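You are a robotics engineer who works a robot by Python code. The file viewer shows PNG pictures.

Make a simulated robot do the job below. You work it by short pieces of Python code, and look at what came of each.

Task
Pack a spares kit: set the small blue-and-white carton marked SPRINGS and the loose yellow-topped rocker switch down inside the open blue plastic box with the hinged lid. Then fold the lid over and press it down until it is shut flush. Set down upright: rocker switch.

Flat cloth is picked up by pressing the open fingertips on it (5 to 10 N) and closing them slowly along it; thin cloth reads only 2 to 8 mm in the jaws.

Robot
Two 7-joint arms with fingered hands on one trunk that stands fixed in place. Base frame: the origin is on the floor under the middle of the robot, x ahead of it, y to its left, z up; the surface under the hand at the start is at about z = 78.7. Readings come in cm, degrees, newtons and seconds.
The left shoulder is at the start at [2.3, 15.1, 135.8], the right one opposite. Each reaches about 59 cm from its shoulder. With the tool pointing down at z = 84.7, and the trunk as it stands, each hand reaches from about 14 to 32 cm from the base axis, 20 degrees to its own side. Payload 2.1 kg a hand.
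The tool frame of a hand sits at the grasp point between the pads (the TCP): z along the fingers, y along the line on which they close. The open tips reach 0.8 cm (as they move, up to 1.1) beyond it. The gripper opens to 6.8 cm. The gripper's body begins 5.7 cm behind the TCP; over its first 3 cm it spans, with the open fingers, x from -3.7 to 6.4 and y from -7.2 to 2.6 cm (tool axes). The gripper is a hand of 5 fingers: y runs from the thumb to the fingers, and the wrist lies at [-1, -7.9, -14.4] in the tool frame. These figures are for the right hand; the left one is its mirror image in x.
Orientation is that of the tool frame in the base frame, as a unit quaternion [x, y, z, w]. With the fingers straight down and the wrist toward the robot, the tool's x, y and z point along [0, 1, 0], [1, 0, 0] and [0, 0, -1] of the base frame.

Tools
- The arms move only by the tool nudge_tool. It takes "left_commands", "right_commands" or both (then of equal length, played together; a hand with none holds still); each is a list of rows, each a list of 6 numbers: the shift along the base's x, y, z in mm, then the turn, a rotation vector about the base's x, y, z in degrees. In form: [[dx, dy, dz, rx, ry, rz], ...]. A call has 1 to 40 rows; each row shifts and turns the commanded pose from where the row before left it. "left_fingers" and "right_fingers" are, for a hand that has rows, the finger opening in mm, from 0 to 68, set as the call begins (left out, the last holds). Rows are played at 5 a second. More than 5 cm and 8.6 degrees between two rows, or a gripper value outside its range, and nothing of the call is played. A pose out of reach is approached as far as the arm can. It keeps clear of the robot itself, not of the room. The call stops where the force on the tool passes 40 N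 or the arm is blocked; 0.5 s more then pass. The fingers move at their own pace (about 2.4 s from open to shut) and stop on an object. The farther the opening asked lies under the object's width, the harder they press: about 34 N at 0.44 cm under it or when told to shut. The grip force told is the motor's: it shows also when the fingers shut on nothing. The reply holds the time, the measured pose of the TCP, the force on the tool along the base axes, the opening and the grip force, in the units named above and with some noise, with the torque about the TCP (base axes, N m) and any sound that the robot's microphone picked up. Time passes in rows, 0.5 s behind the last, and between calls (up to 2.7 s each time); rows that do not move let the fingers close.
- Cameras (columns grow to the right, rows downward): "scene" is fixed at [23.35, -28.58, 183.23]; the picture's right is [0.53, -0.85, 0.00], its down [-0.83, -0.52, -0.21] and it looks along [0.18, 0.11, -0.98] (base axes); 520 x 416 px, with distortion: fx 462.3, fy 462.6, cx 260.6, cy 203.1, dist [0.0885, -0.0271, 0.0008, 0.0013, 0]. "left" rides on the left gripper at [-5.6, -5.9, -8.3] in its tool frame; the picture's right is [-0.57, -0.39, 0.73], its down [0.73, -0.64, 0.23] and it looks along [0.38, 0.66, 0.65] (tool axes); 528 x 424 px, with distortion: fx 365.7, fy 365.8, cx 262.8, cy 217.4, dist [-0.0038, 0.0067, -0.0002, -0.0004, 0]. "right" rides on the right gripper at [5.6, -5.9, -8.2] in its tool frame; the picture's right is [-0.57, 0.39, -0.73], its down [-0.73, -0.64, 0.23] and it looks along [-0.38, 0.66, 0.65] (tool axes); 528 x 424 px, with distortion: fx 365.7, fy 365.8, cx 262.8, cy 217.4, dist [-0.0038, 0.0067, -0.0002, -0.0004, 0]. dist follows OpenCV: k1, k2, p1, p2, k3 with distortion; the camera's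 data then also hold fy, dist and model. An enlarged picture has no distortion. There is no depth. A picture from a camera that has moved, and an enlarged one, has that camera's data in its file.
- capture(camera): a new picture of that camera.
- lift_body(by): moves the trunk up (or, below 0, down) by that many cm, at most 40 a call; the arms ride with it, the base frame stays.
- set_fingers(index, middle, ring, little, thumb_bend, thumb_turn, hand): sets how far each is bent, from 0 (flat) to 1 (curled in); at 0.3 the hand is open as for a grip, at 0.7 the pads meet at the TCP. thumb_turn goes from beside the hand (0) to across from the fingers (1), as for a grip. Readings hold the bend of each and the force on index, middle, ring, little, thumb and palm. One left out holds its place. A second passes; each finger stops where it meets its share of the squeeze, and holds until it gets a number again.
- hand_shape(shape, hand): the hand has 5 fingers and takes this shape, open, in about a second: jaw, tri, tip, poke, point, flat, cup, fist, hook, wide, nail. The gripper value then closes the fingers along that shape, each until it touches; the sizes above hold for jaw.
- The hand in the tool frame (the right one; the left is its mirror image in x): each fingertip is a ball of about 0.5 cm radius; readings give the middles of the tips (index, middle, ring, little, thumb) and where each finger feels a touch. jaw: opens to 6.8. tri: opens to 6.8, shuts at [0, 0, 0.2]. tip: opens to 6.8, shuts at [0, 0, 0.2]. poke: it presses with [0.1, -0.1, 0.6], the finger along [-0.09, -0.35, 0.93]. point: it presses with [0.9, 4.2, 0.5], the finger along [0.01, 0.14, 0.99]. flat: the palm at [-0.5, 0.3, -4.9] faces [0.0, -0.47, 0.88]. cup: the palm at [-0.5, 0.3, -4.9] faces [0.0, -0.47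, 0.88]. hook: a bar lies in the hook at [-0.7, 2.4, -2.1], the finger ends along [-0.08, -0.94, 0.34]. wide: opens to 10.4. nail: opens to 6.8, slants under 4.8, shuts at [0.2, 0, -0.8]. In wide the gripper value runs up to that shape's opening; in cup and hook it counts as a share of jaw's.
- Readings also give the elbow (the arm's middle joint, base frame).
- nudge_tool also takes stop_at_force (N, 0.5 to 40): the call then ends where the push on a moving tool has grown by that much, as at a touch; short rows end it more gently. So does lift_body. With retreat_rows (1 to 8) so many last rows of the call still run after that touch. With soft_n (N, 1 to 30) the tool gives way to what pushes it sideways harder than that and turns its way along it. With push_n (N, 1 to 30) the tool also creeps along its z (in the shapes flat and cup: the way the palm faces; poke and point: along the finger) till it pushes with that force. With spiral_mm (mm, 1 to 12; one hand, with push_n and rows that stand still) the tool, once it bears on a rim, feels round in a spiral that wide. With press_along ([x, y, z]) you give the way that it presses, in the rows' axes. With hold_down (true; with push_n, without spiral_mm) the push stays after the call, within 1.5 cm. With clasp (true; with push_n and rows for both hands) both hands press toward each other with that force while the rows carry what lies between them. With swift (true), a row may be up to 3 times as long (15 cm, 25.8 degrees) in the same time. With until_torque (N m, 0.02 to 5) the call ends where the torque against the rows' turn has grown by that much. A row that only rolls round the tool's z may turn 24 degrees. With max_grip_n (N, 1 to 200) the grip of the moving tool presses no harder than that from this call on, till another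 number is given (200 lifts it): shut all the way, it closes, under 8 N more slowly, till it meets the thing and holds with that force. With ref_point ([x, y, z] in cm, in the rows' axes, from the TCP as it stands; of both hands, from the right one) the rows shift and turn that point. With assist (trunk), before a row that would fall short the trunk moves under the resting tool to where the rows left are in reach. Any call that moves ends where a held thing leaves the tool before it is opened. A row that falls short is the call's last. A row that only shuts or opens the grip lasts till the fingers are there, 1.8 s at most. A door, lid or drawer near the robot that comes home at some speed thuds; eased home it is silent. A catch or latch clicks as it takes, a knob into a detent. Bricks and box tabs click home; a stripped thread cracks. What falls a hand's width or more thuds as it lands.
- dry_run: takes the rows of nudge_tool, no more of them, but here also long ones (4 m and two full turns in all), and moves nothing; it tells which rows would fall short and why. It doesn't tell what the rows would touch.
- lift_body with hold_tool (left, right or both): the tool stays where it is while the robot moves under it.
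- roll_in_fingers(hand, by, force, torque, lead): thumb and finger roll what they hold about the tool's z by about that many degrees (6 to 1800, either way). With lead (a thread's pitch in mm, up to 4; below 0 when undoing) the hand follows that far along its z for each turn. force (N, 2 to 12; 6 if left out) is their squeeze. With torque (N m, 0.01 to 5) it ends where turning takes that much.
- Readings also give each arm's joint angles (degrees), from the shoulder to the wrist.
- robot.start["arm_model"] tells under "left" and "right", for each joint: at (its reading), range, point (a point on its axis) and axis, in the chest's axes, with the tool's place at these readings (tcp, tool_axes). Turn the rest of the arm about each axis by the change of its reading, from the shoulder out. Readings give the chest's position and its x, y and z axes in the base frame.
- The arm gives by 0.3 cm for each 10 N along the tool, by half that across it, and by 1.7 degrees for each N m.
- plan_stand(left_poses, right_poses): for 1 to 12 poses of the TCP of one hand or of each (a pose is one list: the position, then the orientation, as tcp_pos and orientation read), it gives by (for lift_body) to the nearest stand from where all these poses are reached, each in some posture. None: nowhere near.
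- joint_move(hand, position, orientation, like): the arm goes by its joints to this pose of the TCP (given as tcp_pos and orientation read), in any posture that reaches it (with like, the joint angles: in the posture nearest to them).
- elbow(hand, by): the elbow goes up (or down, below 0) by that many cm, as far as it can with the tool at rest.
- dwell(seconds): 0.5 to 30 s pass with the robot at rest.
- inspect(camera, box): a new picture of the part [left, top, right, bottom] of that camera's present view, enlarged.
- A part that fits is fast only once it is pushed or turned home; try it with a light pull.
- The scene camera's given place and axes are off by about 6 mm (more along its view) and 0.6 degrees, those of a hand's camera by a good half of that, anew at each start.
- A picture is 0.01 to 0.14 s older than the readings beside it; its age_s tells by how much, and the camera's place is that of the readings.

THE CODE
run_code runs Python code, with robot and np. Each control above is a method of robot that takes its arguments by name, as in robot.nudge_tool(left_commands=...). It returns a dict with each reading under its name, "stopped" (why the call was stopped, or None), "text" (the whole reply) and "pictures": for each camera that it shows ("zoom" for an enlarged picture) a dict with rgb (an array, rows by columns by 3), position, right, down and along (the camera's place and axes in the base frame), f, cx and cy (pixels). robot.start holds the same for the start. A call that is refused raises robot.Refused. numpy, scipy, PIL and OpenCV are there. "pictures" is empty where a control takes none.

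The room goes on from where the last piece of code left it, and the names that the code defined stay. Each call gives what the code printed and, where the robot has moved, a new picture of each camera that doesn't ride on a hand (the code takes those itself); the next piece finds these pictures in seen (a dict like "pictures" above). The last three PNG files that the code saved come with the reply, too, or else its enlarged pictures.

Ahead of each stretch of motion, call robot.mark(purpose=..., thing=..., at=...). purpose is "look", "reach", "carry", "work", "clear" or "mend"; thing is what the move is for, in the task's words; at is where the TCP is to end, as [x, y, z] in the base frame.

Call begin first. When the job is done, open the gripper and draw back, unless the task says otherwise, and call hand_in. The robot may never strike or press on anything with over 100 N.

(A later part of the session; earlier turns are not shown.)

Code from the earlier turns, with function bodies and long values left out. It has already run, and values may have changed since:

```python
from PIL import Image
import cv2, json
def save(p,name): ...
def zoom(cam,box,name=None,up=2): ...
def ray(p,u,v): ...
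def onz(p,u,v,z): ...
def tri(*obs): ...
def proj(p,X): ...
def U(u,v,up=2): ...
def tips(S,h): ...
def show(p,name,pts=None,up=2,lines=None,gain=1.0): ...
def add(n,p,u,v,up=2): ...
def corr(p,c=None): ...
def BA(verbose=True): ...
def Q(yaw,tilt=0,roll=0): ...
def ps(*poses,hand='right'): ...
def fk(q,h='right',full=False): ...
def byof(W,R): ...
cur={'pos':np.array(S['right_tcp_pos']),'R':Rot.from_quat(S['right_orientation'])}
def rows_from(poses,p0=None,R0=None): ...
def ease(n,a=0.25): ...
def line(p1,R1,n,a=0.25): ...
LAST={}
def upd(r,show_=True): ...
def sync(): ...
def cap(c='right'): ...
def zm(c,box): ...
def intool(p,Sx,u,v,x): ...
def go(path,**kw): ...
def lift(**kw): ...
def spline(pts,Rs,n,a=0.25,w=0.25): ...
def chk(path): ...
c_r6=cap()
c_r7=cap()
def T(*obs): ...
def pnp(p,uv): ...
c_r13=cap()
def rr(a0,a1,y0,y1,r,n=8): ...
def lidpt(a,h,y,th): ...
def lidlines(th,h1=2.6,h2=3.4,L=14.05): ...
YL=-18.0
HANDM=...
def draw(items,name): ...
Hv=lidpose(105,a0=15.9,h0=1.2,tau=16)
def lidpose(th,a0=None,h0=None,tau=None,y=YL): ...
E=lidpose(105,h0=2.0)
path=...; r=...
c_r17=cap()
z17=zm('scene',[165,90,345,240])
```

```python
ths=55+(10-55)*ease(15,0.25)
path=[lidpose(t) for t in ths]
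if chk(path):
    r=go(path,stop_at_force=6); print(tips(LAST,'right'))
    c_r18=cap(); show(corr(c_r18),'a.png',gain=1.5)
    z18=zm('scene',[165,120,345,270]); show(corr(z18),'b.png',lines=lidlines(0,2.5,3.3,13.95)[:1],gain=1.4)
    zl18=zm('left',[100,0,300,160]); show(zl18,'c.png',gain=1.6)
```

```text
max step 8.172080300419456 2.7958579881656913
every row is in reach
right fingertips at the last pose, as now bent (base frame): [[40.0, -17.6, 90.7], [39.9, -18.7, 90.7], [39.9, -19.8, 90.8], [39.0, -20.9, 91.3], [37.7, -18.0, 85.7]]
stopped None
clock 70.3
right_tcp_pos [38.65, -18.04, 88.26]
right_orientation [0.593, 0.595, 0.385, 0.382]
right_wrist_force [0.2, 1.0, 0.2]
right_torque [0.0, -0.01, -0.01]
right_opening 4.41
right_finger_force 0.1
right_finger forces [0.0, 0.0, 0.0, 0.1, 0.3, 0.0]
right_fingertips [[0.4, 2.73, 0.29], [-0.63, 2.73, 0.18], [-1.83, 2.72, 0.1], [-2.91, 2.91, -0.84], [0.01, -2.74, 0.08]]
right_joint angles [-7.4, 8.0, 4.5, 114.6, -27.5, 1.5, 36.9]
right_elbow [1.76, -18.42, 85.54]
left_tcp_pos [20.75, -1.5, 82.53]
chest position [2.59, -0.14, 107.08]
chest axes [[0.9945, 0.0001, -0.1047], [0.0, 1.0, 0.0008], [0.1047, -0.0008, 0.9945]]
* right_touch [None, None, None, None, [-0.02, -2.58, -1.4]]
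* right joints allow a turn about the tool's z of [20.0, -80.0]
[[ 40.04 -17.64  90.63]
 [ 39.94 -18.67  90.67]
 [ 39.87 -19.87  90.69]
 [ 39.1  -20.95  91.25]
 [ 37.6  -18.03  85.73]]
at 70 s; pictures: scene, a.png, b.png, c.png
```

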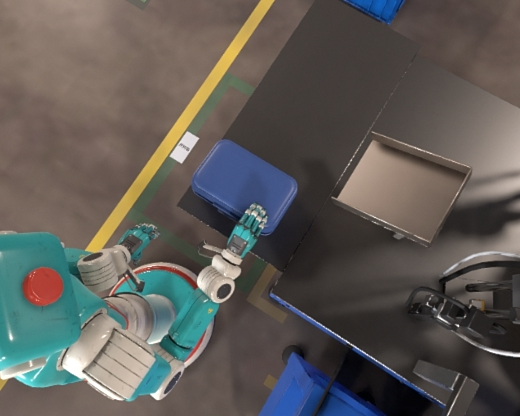

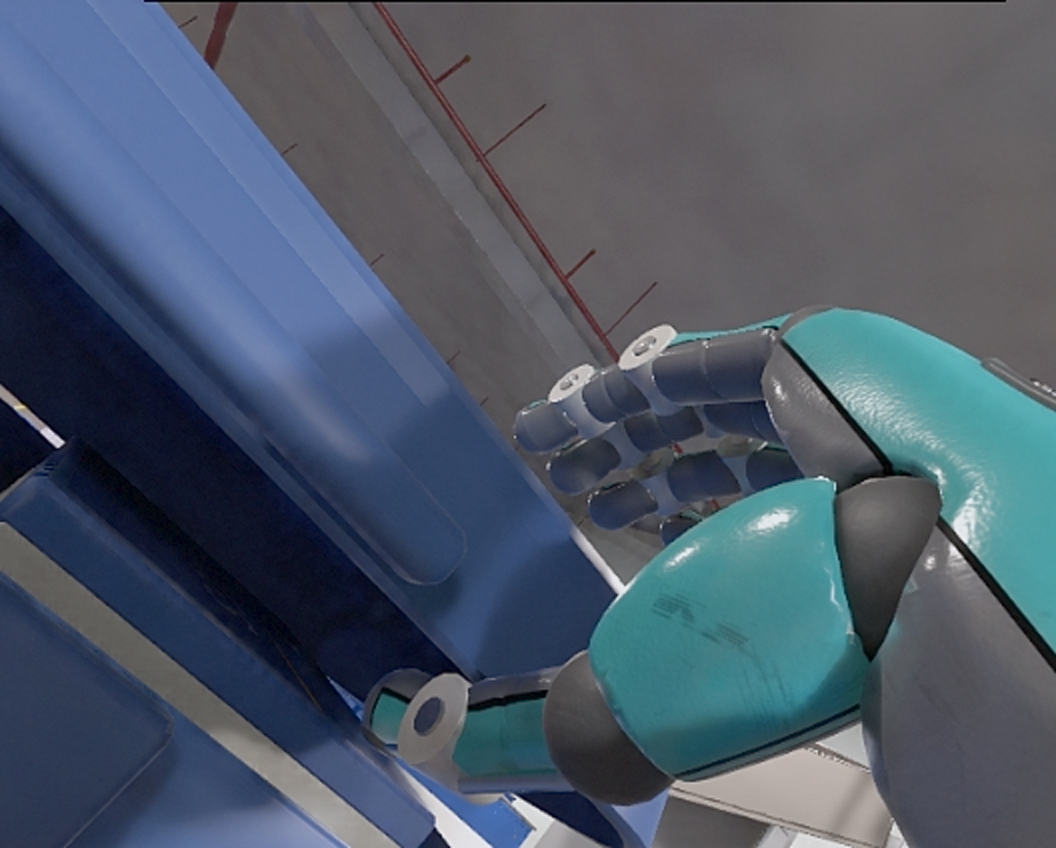

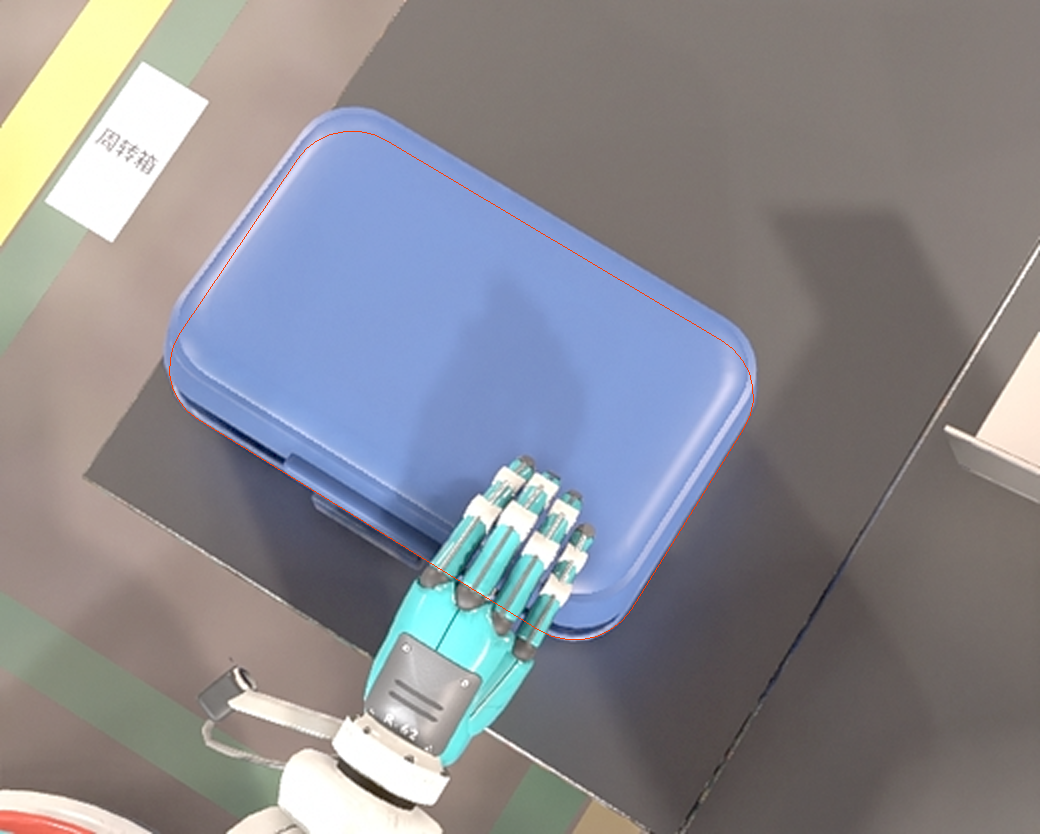

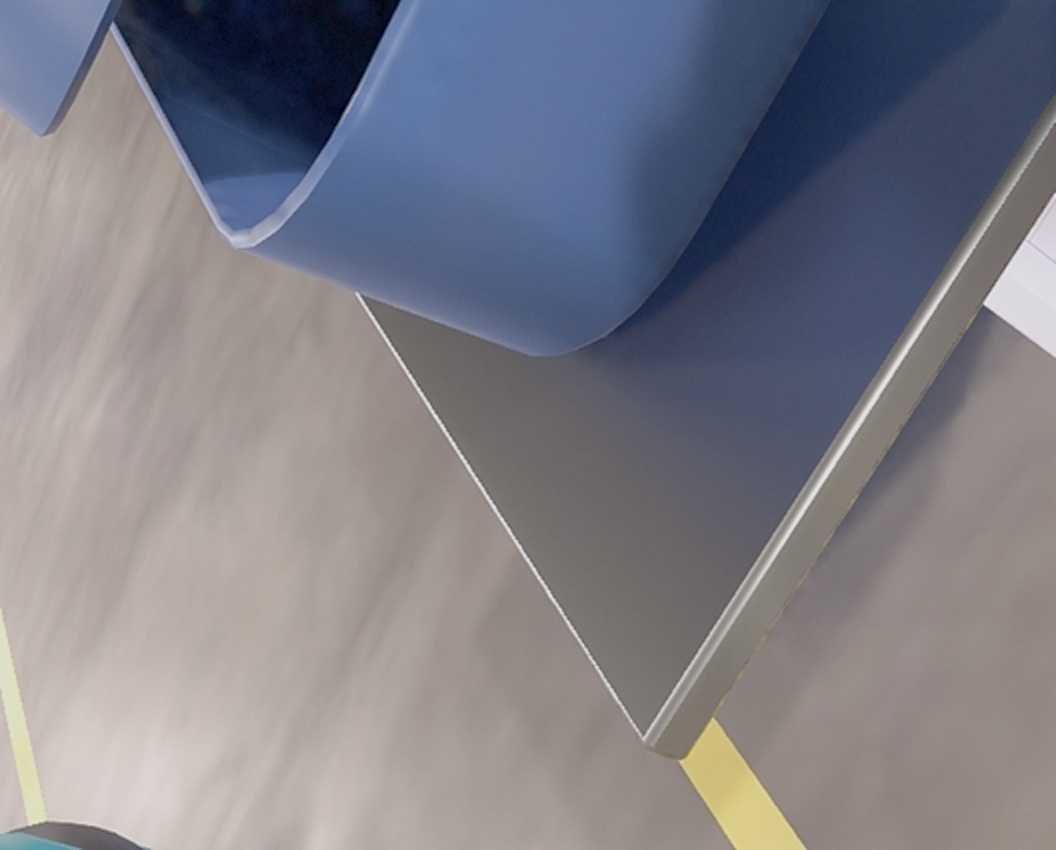

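```python
p0=cur['pos'].copy(); R0=cur['R']
TH=np.array([0,-2.74,0.1])
path=[(p0+[dx,0,dz],R0) for dx,dz in ((-0.15,0),(-0.45,0),(-0.8,-0.03),(-1.1,-0.08),(-1.4,-0.14),(-1.65,-0.2),(-1.9,-0.28),(-2.15,-0.36),(-2.4,-0.4),(-2.75,-0.35),(-3.2,-0.1))]
t0=path[-1][0]+R0.apply(TH); t1=np.array([33.75,-12.2,87.3])
for s in ease(9,0.3):
    R=Q(0,66+(28-66)*s); t=t0+(t1-t0)*np.array([min(1,2.5*s),s**1.3,s]); path.append((t-R.apply(TH),R))
print(t0,path[-1][0])
if chk(path):
    robot.mark(purpose='work',thing='hinged lid of the blue box',at=[36.1,-12.2,87.1])
    r=go(path); print(tips(LAST,'right'))
    c_r19=cap(); show(corr(c_r19),'a.png',lines=lidlines(0,2.5,3.3,13.95),gain=1.5)
    z19=zm('scene',[165,120,345,270]); show(corr(z19),'b.png',lines=lidlines(0,2.5,3.3,13.95)[:1],gain=1.4)
    zl19=zm('left',[100,0,300,160]); show(zl19,'c.png',gain=1.6)
```

```text
[ 34.23 -18.    85.66] [ 36.12 -12.2   88.67]
max step 10.687278247952934 6.000000000000016
every row is in reach
right fingertips at the last pose, as now bent (base frame): [[38.8, -11.8, 89.7], [38.8, -12.9, 89.8], [38.8, -14.0, 89.9], [38.5, -15.1, 90.8], [33.9, -12.2, 87.3]]
stopped None
clock 74.5
right_tcp_pos [36.24, -12.06, 88.79]
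right_orientation [0.687, 0.686, 0.173, 0.169]
right_wrist_force [0.0, -0.4, 0.5]
right_torque [0.02, -0.01, 0.01]
right_opening 4.84
right_finger_force 0.1
right_finger forces [0.0, 0.1, 0.1, 0.0, 0.1, 0.0]
right_fingertips [[0.4, 2.73, 0.29], [-0.69, 2.84, 0.21], [-1.83, 2.72, 0.1], [-2.91, 2.91, -0.84], [-0.04, -2.81, 0.18]]
right_joint angles [10.1, 21.8, -18.4, 136.6, -6.2, -73.7, 29.6]
right_elbow [8.2, -22.43, 86.61]
left_tcp_pos [20.75, -1.5, 82.53]
chest position [2.63, -0.13, 107.04]
chest axes [[0.9944, 0.0001, -0.1052], [0.0, 1.0, 0.0008], [0.1052, -0.0008, 0.9944]]
* right joints allow a turn about the tool's z of [40.0, -300.0]
* heard click
[[ 38.79 -11.67  89.82]
 [ 38.85 -12.76  89.93]
 [ 38.69 -13.9   89.97]
 [ 38.42 -14.98  90.88]
 [ 33.84 -12.09  87.31]]
at 75 s; pictures: scene, a.png, b.png, c.png
```

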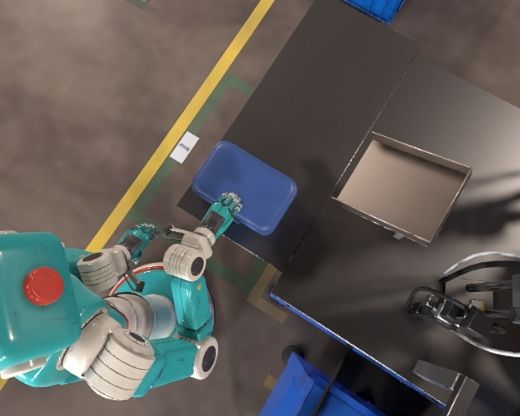

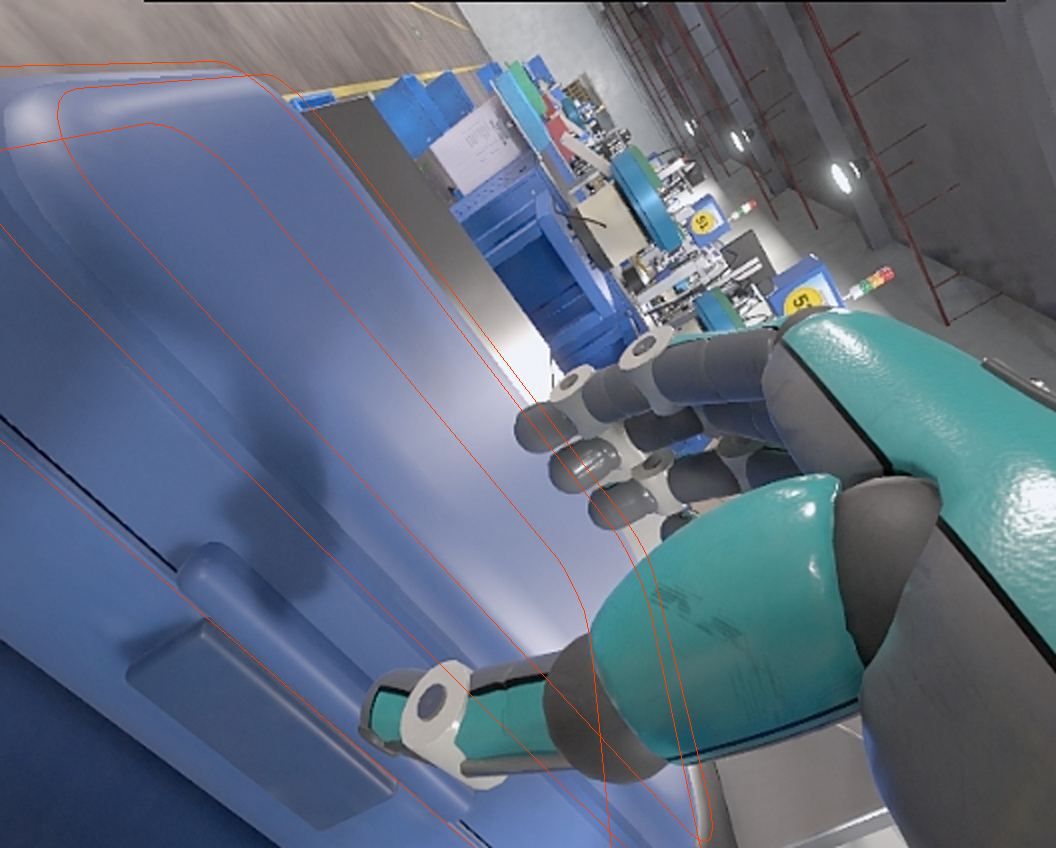

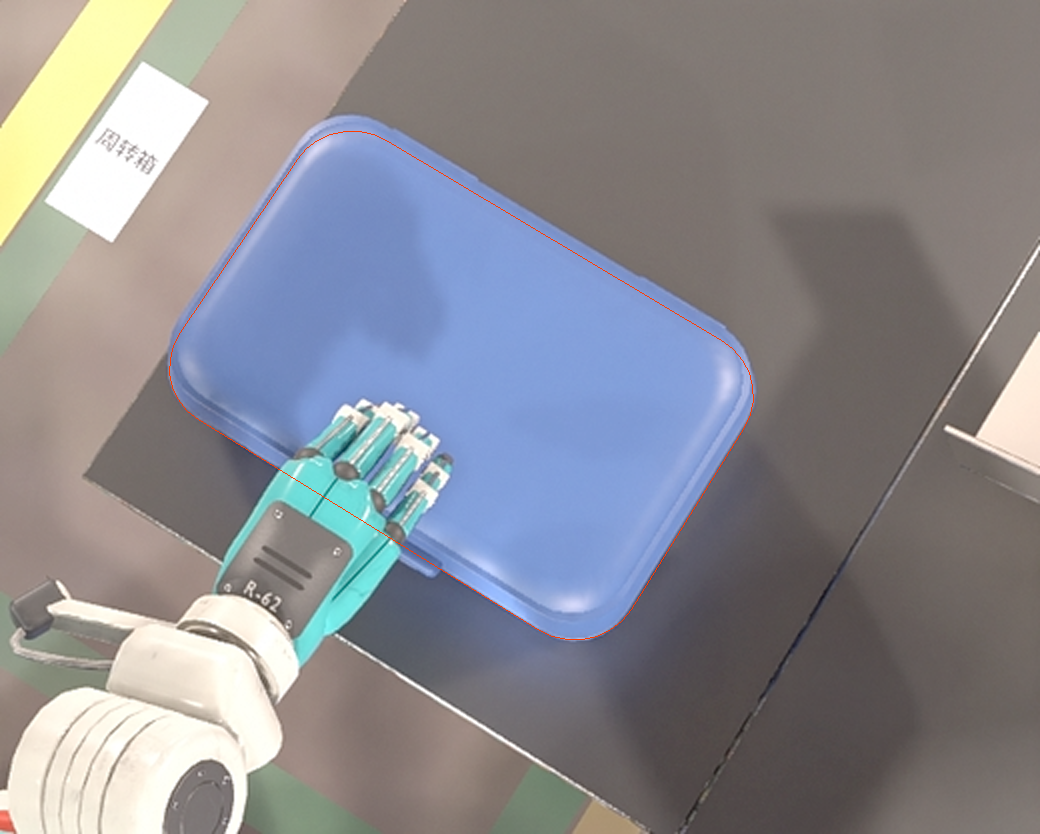

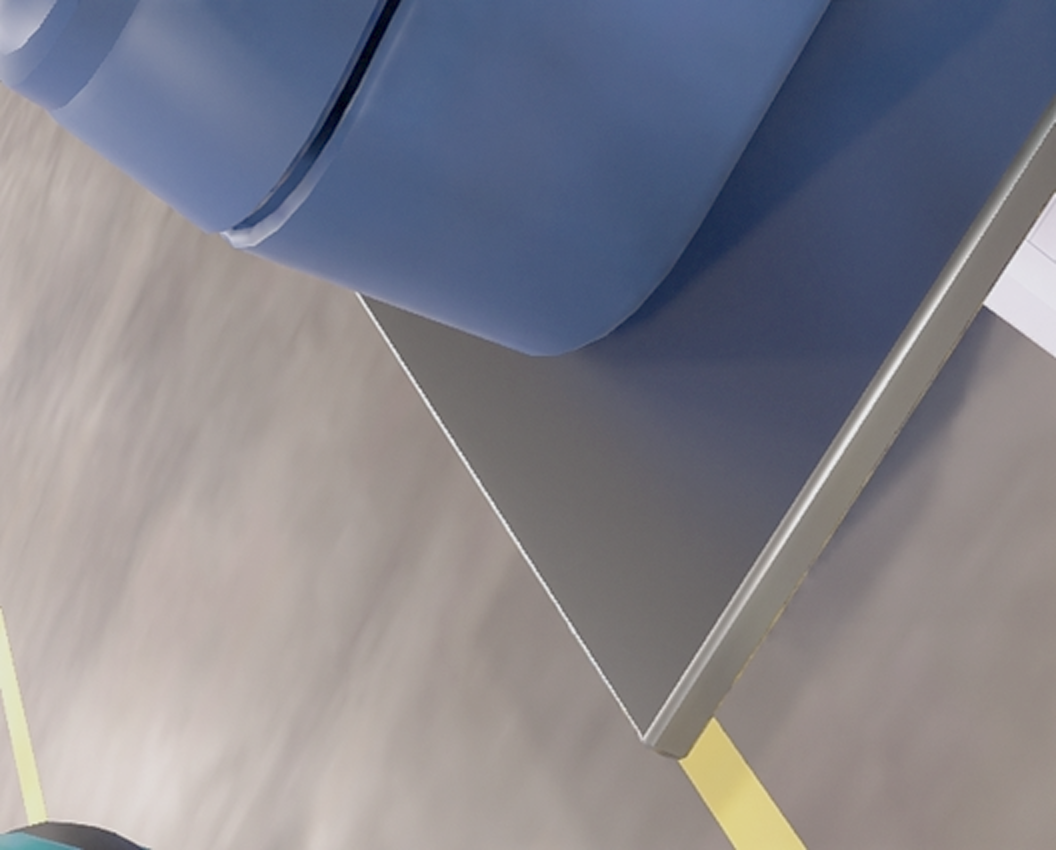

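```python
p0=cur['pos'].copy(); R0=cur['R']
dz=[0.35,0.7,1.0,1.2]+list(np.arange(1.35,3.2,0.1))
path=[(p0+[0.2*min(1,d/0.7),0,-d],R0) for d in dz]
r=go(path,stop_at_force=15); print(tips(LAST,'right'))
c_r20=cap(); show(corr(c_r20),'a.png',gain=1.5)
zl20=zm('left',[100,0,300,160]); show(zl20,'c.png',gain=1.6)
```

```text
stopped stopped in row 21 (right hand): the force on the tool changed by as much as was asked; the commanded pose now lies on the row's line, as far along as the tool got
clock 79.2
right_tcp_pos [36.51, -12.19, 86.59]
right_orientation [0.685, 0.684, 0.178, 0.176]
right_wrist_force [0.3, 0.6, 5.5]
right_torque [-0.06, -0.13, 0.0]
right_opening 4.69
right_finger_force 0.1
right_finger forces [0.5, 5.1, 0.0, 0.1, 0.0, 0.0]
right_fingertips [[0.47, 2.59, 0.17], [-0.82, 2.67, 0.27], [-1.83, 2.72, 0.1], [-2.91, 2.91, -0.84], [-0.04, -2.81, 0.18]]
right_joint angles [6.3, 21.5, -18.6, 132.7, -9.3, -65.8, 31.0]
right_elbow [6.92, -22.43, 86.16]
left_tcp_pos [20.77, -1.48, 82.52]
chest position [2.55, -0.11, 107.04]
chest axes [[0.9945, 0.0001, -0.1045], [-0.0001, 1.0, 0.0005], [0.1045, -0.0005, 0.9945]]
* right_touch [[0.56, 2.35, 0.61], [-0.76, 2.82, 0.85], None, None, None]
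* right joints allow a turn about the tool's z of [30.0, -300.0]
* stopped in row 21 (right hand) the force on the tool changed by as much as was asked; the commanded pose now lies on the row's line, as far along as the tool got
[[ 38.86 -11.72  87.7 ]
 [ 38.98 -13.01  87.65]
 [ 38.94 -14.03  87.82]
 [ 38.65 -15.11  88.73]
 [ 34.14 -12.22  85.07]]
at 79 s; pictures: scene, a.png, c.png
```

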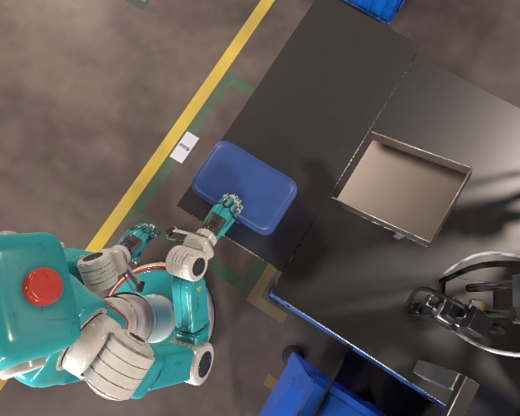

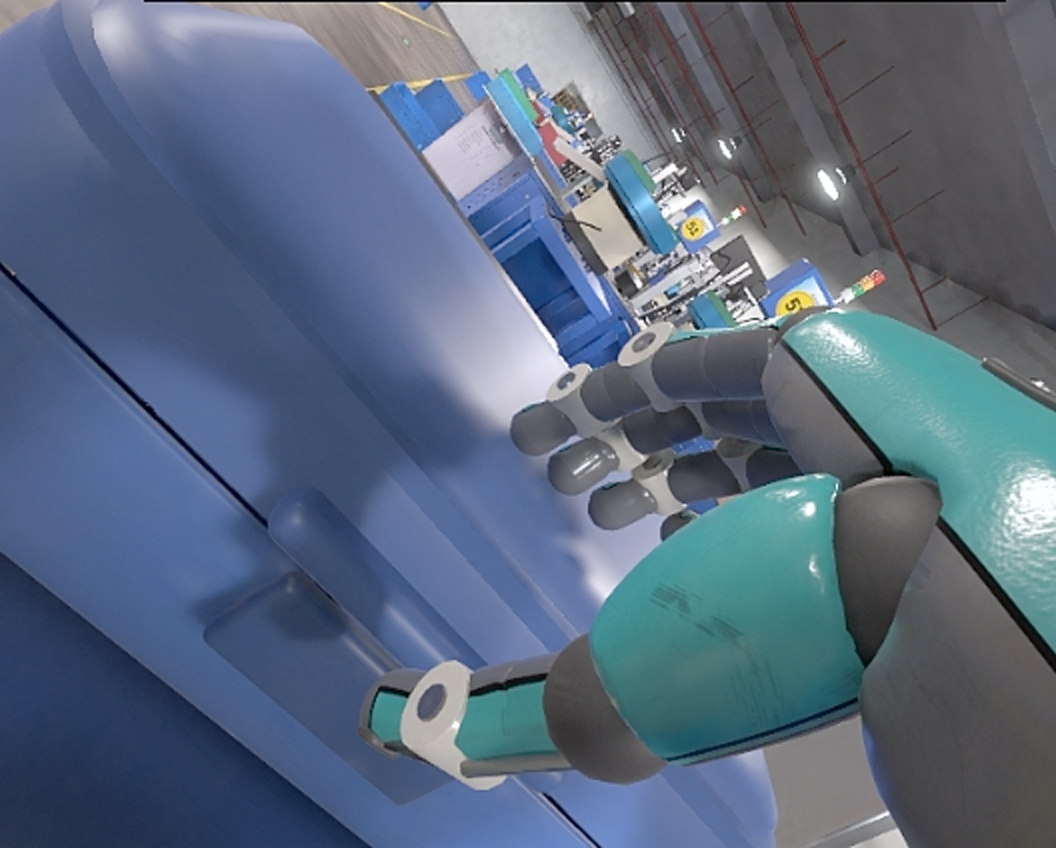

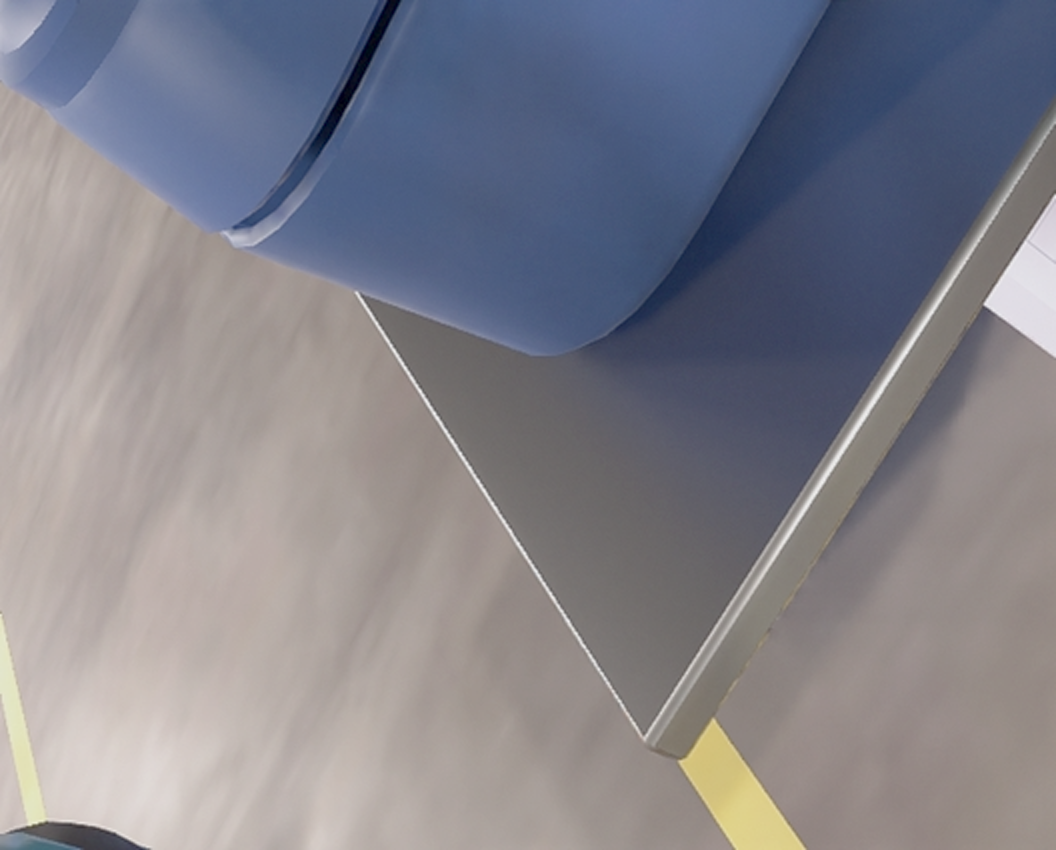

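```python
def crop(p,u0,v0,w=44,h=44,s=10,g=1.8):
    im=p['rgb'][v0:v0+h,u0:u0+w]; im=np.clip(255*(im/255.)**(1/g),0,255).astype(np.uint8)
    return cv2.resize(im,None,fx=s,fy=s,interpolation=cv2.INTER_CUBIC)
tiles=[]
for p,(uc,vc),y in ((c_r6,(121,267),-16.72),(c_r7,(65,472),-16.72),(c_r13,(667,137),-16.72),(c_r13,(175,193),-5.0)):
    u0,v0=int(uc/2)-22,int(vc/2)-22; im=crop(p,u0,v0); c=corr(p)
    o,d=ray(c,*U(uc,vc)); X=o+d*((y-o[1])/d[1] if y<-10 else (49.97-o[0])/d[0])
    for L in ([X+0.3*np.array([np.cos(t),0,np.sin(t)]) for t in np.linspace(0,6.29,30)],[X+[-0.8,0,0],X+[.8,0,0]],[X+[0,0,-.8],X+[0,0,.8]]):
        q=((proj(c,L)-[u0,v0]+.5)*10).round().astype(np.int32); cv2.polylines(im,[q],False,(255,0,0),1)
    tiles.append(im)
Image.fromarray(np.vstack([np.hstack(tiles[:2]),np.hstack(tiles[2:])])).save('a.png')
zr20=zm('right',[90,220,200,308]); show(zr20,'b.png',gain=1.5)
zl21=zm('left',[125,0,213,71]); show(zl21,'c.png',gain=1.6)
```

```text
at 79 s; pictures: a.png, b.png, c.png
```

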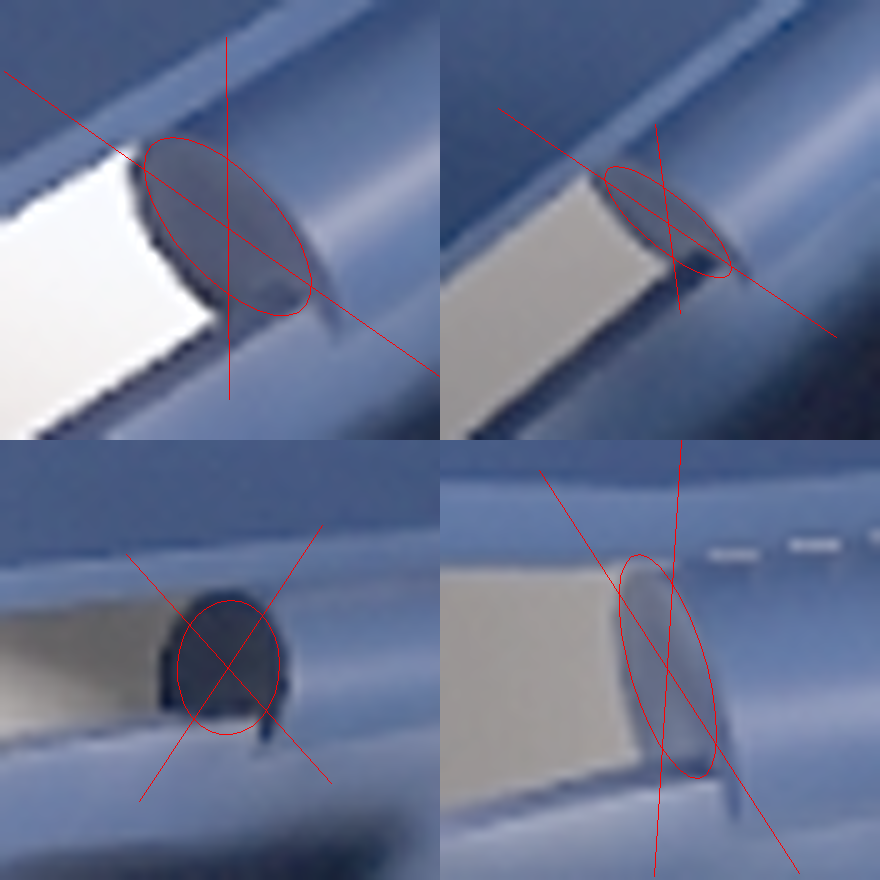

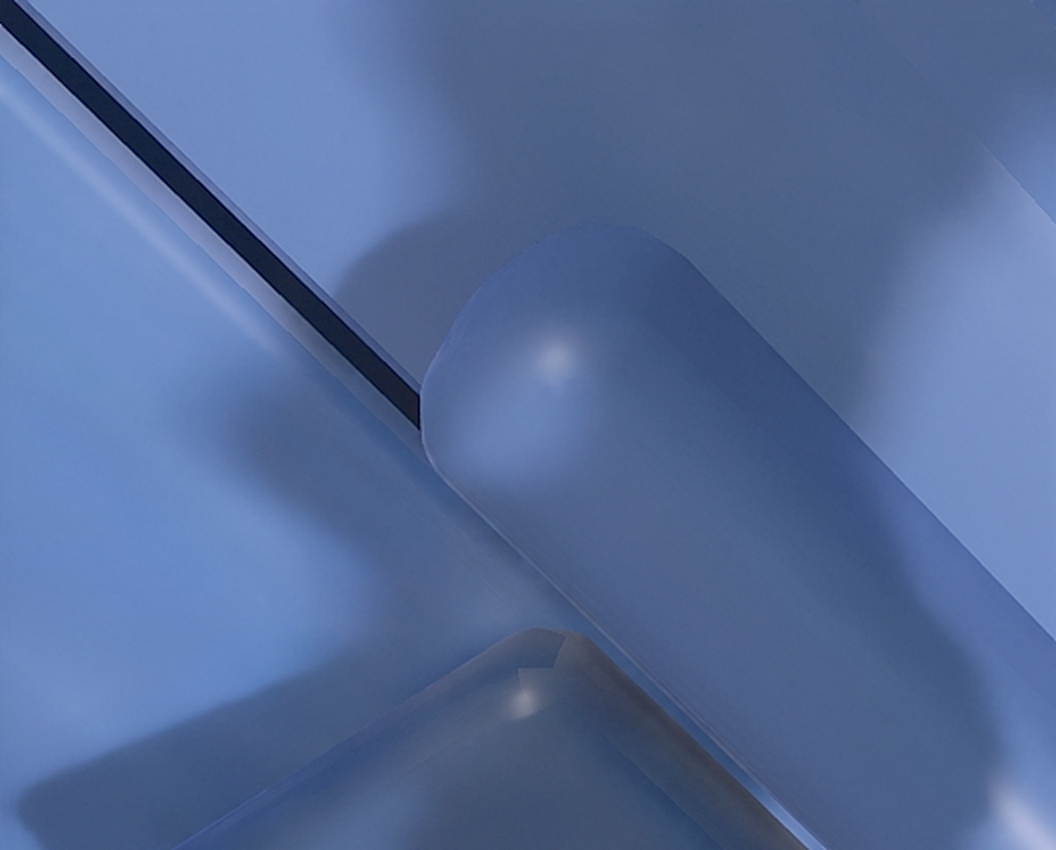

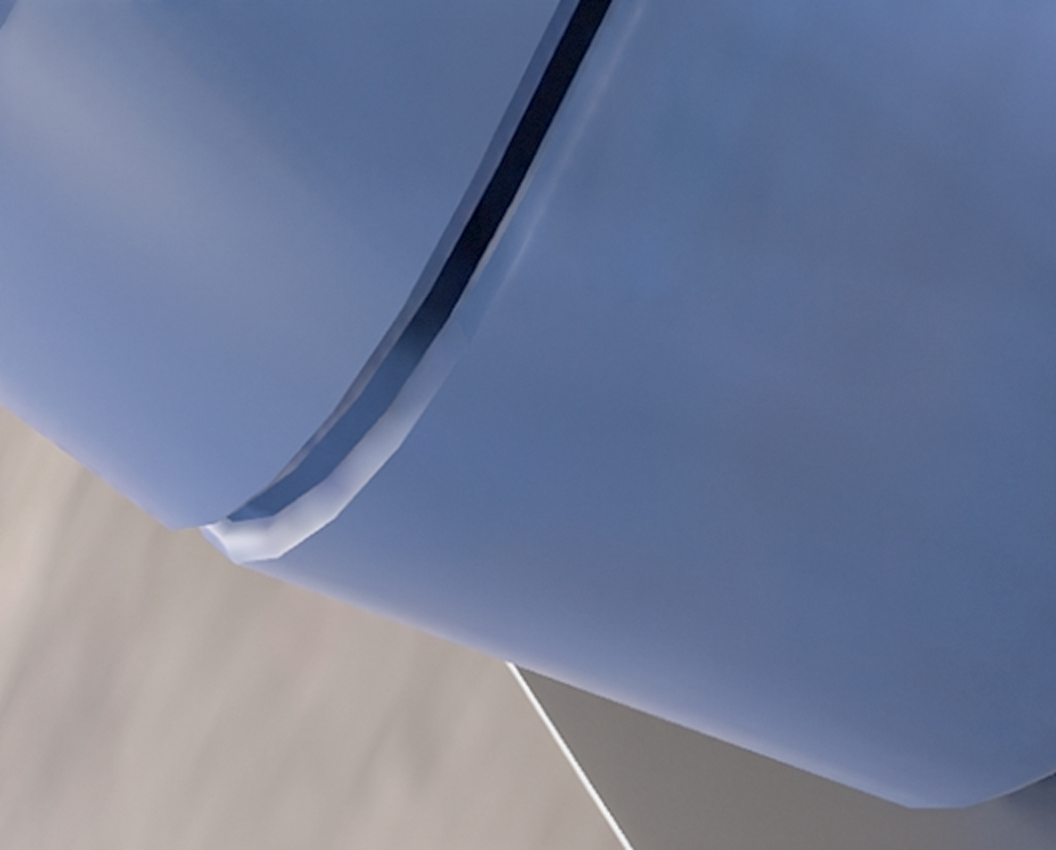

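```python
def onaxis(c,uv,ax,val):
    o,d=ray(c,*uv); return o+d*(val-o[ax])/d[ax]
for p,(uc,vc),ox,pts in ((c_r6,(121,267),0,{'centre':(230,238),'rim outer':(217,318),'rim inner':(303,312),'lid outer':(135,145),'lid inner':(130,100)}),
                      (c_r7,(65,472),440,{'centre':(668,225),'rim outer':(670,268),'rim inner':(728,270),'lid outer':(590,180),'lid inner':(580,162)})):
    u0,v0=int(uc/2)-22,int(vc/2)-22; c=corr(p)
    X={k:onaxis(c,(u0+(a-ox)/10-.5,v0+b/10-.5),1,-16.72) for k,(a,b) in pts.items()}
    for k in X:
        d=X[k]-X['centre']; print(k,d,'h',round(d[0]*np.sin(np.radians(105))+d[2]*np.cos(np.radians(105)),2))
c=corr(zr20); print([onaxis(c,U(*uv),0,36.05) for uv in ((200,165),(200,175),(200,212),(200,245))])
c=corr(zl21); print([onaxis(c,U(*uv),0,36.05) for uv in ((560,0),(580,0),(611,0),(632,0))])
```

```text
centre [0. 0. 0.] h 0.0
rim outer [ 0.05  0.   -0.41] h 0.16
rim inner [-0.26  0.   -0.1 ] h -0.23
lid outer [0.34 0.   0.12] h 0.3
lid inner [0.35 0.   0.3 ] h 0.26
centre [0. 0. 0.] h 0.0
rim outer [ 0.02  0.   -0.4 ] h 0.12
rim inner [-0.28  0.   -0.04] h -0.26
lid outer [ 0.38  0.   -0.07] h 0.38
lid inner [0.41 0.   0.03] h 0.39
[array([36.05, -8.4 , 84.86]), array([36.05, -8.43, 84.84]), array([36.05, -8.52, 84.75]), array([36.05, -8.6 , 84.66])]
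[array([36.05, -5.81, 84.3 ]), array([36.05, -5.85, 84.23]), array([36.05, -5.92, 84.11]), array([36.05, -5.97, 84.04])]
at 79 s; pictures: none, as the robot has not moved
```

```python
p0=cur['pos'].copy(); R0=cur['R']; F=np.array([31.0,-26.0,95.0])
robot.mark(purpose='clear',thing='blue plastic box',at=F.tolist())
p1=[(p0+[0,0,0.5],R0),(p0+[0,0,1.5],R0),(p0+[-0.1,-0.3,2.6],R0)]
if chk(p1+[(np.array([34.5,-18,93]),Q(-8,27)),(F,Q(-20,25))]):
    r=go(p1)
    r=go(spline([[34.5,-18,93],F],[Q(-8,27),Q(-20,25)],9,0.3),right_fingers=68)
zf=zm('scene',[165,120,345,270]); show(corr(zf),'a.png',lines=lidlines(0,2.5,3.3,13.95)[:1],gain=1.3)
zlf=zm('left',[100,0,300,160]); show(zlf,'b.png',gain=1.6)
```

```text
max step 89.58236433584459 12.164923648208475
right hand would fall short: row 4, 5 (row 4: joint 4 at its end (1 is at the shoulder); short by 1.2 cm and 1.0 degrees; the last pose is in reach with the trunk moved by 10.0 cm; with assist the robot looks for a place from which the rows are in reach)
right fingertips at the last pose, as now bent (base frame): [[33.5, -26.4, 95.8], [33.2, -27.6, 95.7], [32.8, -28.6, 95.9], [32.2, -29.5, 96.9], [28.7, -25.2, 93.6]]
at 79 s; pictures: scene, a.png, b.png
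```

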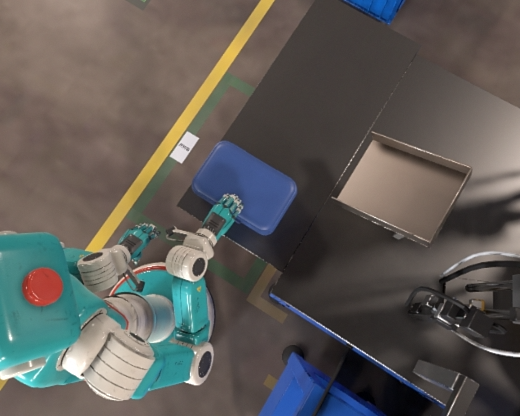

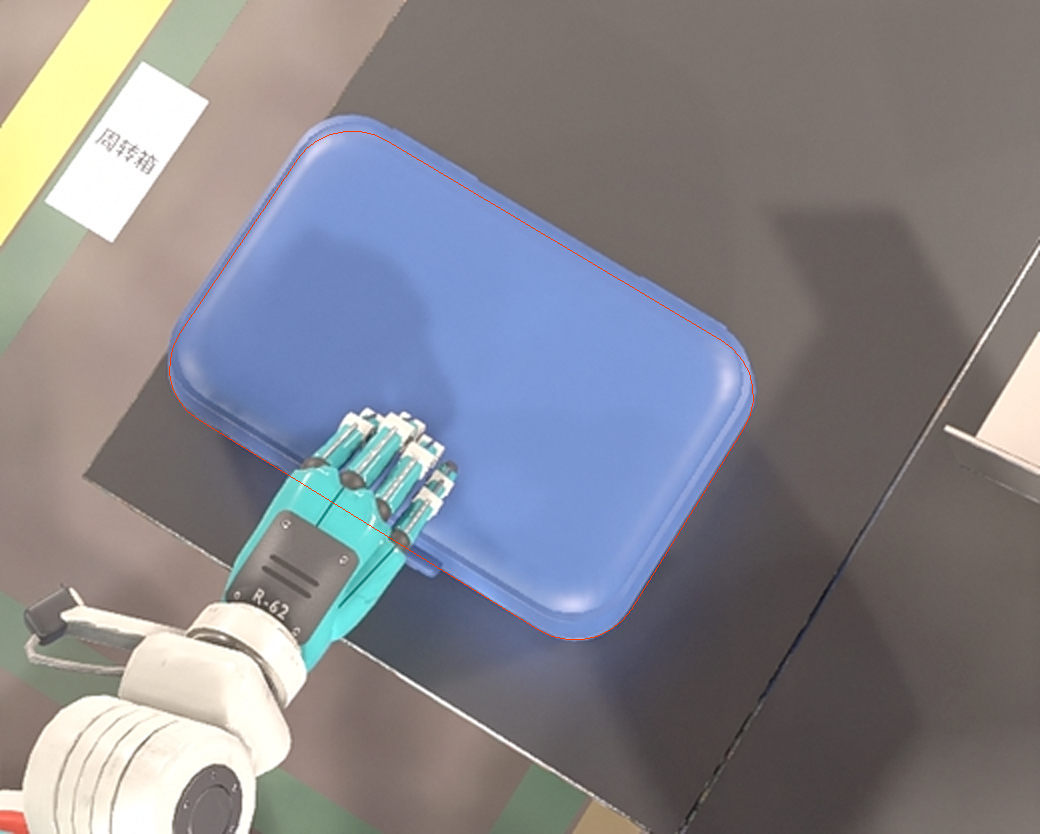

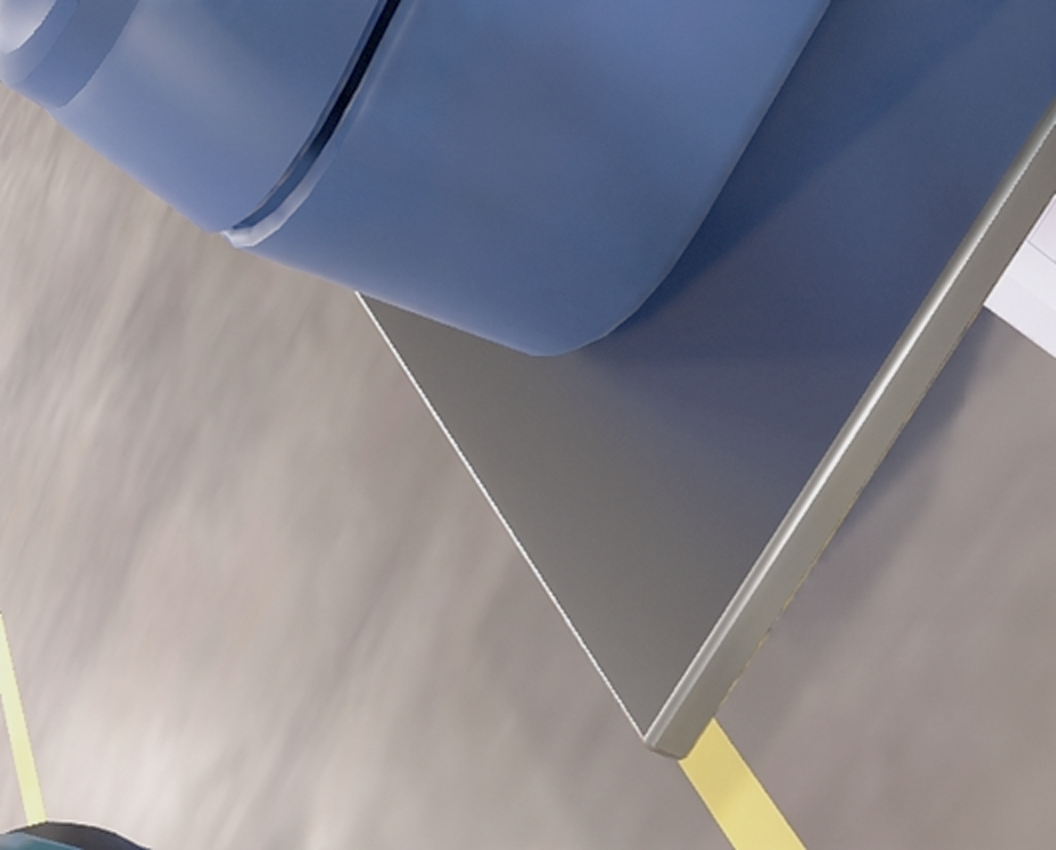

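```python
F=np.array([35.5,-27.0,98.0])
robot.mark(purpose='clear',thing='blue plastic box',at=F.tolist())
p1=[(p0+[0,0,0.5],R0),(p0+[0,0,1.5],R0),(p0+[0,-0.2,2.6],R0)]
if chk(p1+[(np.array([36.5,-17,94.5]),Q(-6,20)),(F,Q(-18,12))]):
    r=go(p1)
    r=go(spline([[36.5,-17,94.5],F],[Q(-6,20),Q(-18,12)],9,0.3),right_fingers=68)
zf=zm('scene',[165,120,345,270]); show(corr(zf),'a.png',lines=lidlines(0,2.5,3.3,13.95)[:1],gain=1.3)
zlf=zm('left',[100,0,300,160]); show(zlf,'b.png',gain=1.6)
```

```text
max step 106.41898326896381 14.414083623946267
every row is in reach
right fingertips at the last pose, as now bent (base frame): [[38.1, -27.3, 98.2], [37.9, -28.5, 98.1], [37.6, -29.6, 98.3], [37.2, -30.6, 99.3], [32.9, -26.2, 97.2]]
stopped None
clock 80.3
right_tcp_pos [36.52, -12.31, 89.17]
right_orientation [0.687, 0.686, 0.17, 0.169]
right_wrist_force [0.2, 0.4, 0.0]
right_torque [0.0, 0.0, 0.01]
right_opening 4.71
right_finger_force 0.0
right_finger forces [0.0, 0.1, 0.0, 0.0, 0.0, 0.1]
right_fingertips [[0.46, 2.68, 0.23], [-0.76, 2.7, 0.18], [-1.83, 2.72, 0.1], [-2.91, 2.91, -0.84], [-0.04, -2.81, 0.18]]
right_joint angles [11.1, 21.7, -17.6, 136.6, -5.0, -74.7, 28.7]
right_elbow [8.46, -22.48, 86.81]
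left_tcp_pos [20.75, -1.5, 82.53]
chest position [2.63, -0.14, 107.04]
chest axes [[0.9944, 0.0, -0.1053], [0.0, 1.0, 0.0008], [0.1053, -0.0008, 0.9944]]
* right joints allow a turn about the tool's z of [40.0, -290.0]
stopped None
clock 82.6
right_tcp_pos [35.59, -26.94, 97.85]
right_orientation [0.806, 0.584, 0.058, 0.076]
right_wrist_force [-0.8, 0.2, -0.2]
right_torque [0.03, -0.01, -0.01]
right_opening 6.36
right_finger_force 0.1
right_finger forces [0.0, 0.1, 0.0, 0.0, 0.1, 0.1]
right_fingertips [[0.45, 3.8, 0.21], [-0.66, 3.9, 0.29], [-1.81, 3.94, -0.08], [-2.96, 3.84, -1.29], [0.0, -3.9, 0.05]]
right_joint angles [35.4, 40.3, 7.9, 128.1, 29.7, -110.6, 27.5]
right_elbow [14.36, -29.76, 93.87]
left_tcp_pos [20.76, -1.51, 82.53]
chest position [2.75, -0.13, 107.01]
chest axes [[0.9944, 0.0002, -0.1059], [0.0, 1.0, 0.0015], [0.1059, -0.0015, 0.9944]]
* right joints allow a turn about the tool's z of [30.0, -210.0]
at 83 s; pictures: scene, a.png, b.png
```

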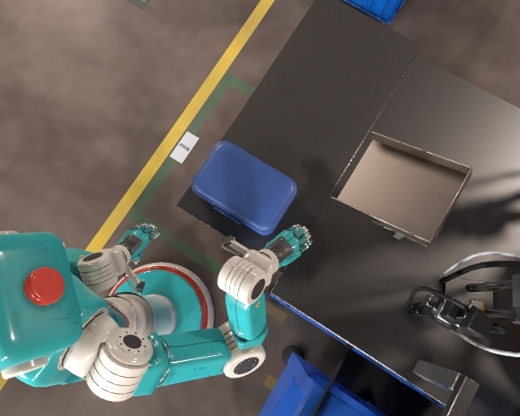

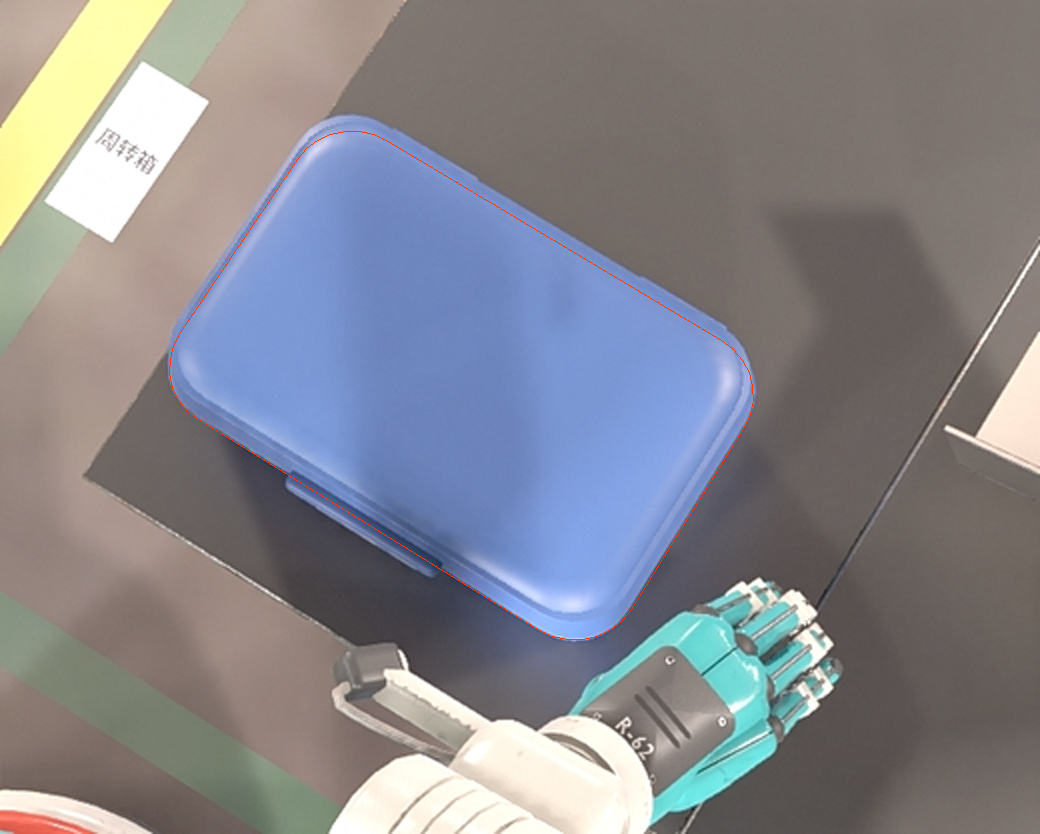

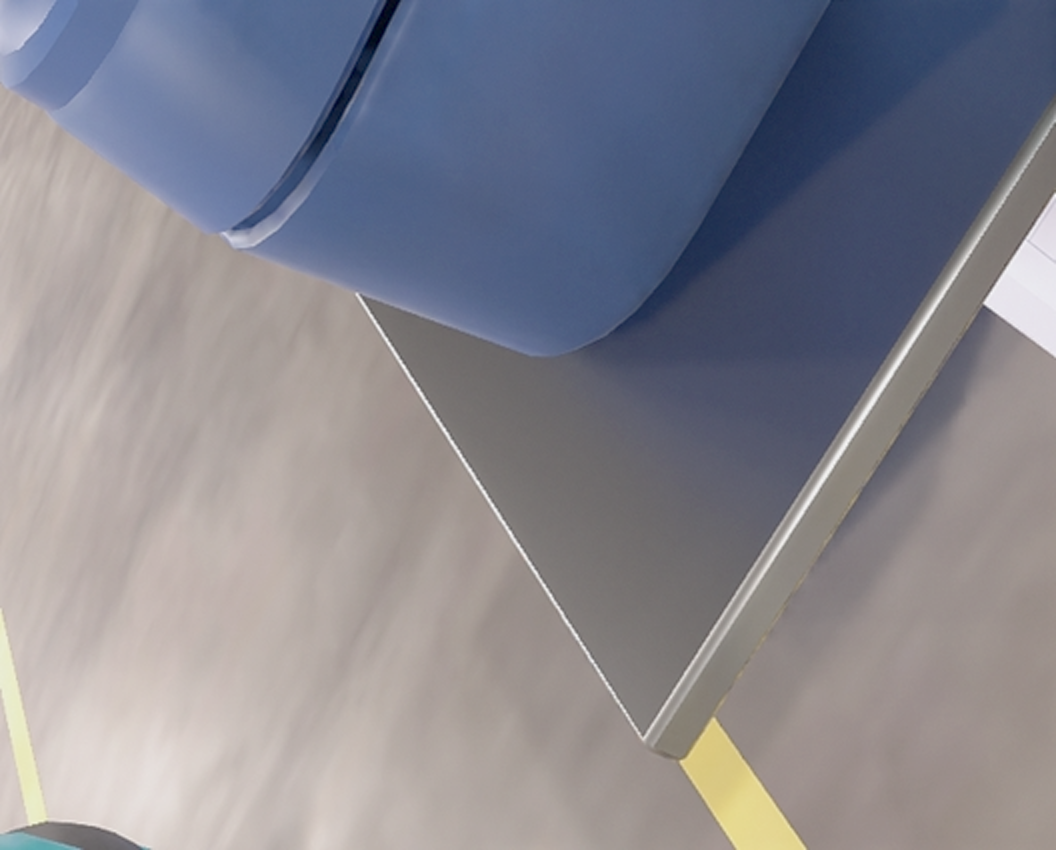

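Request:
hand_in()

```text
Handed in.
```

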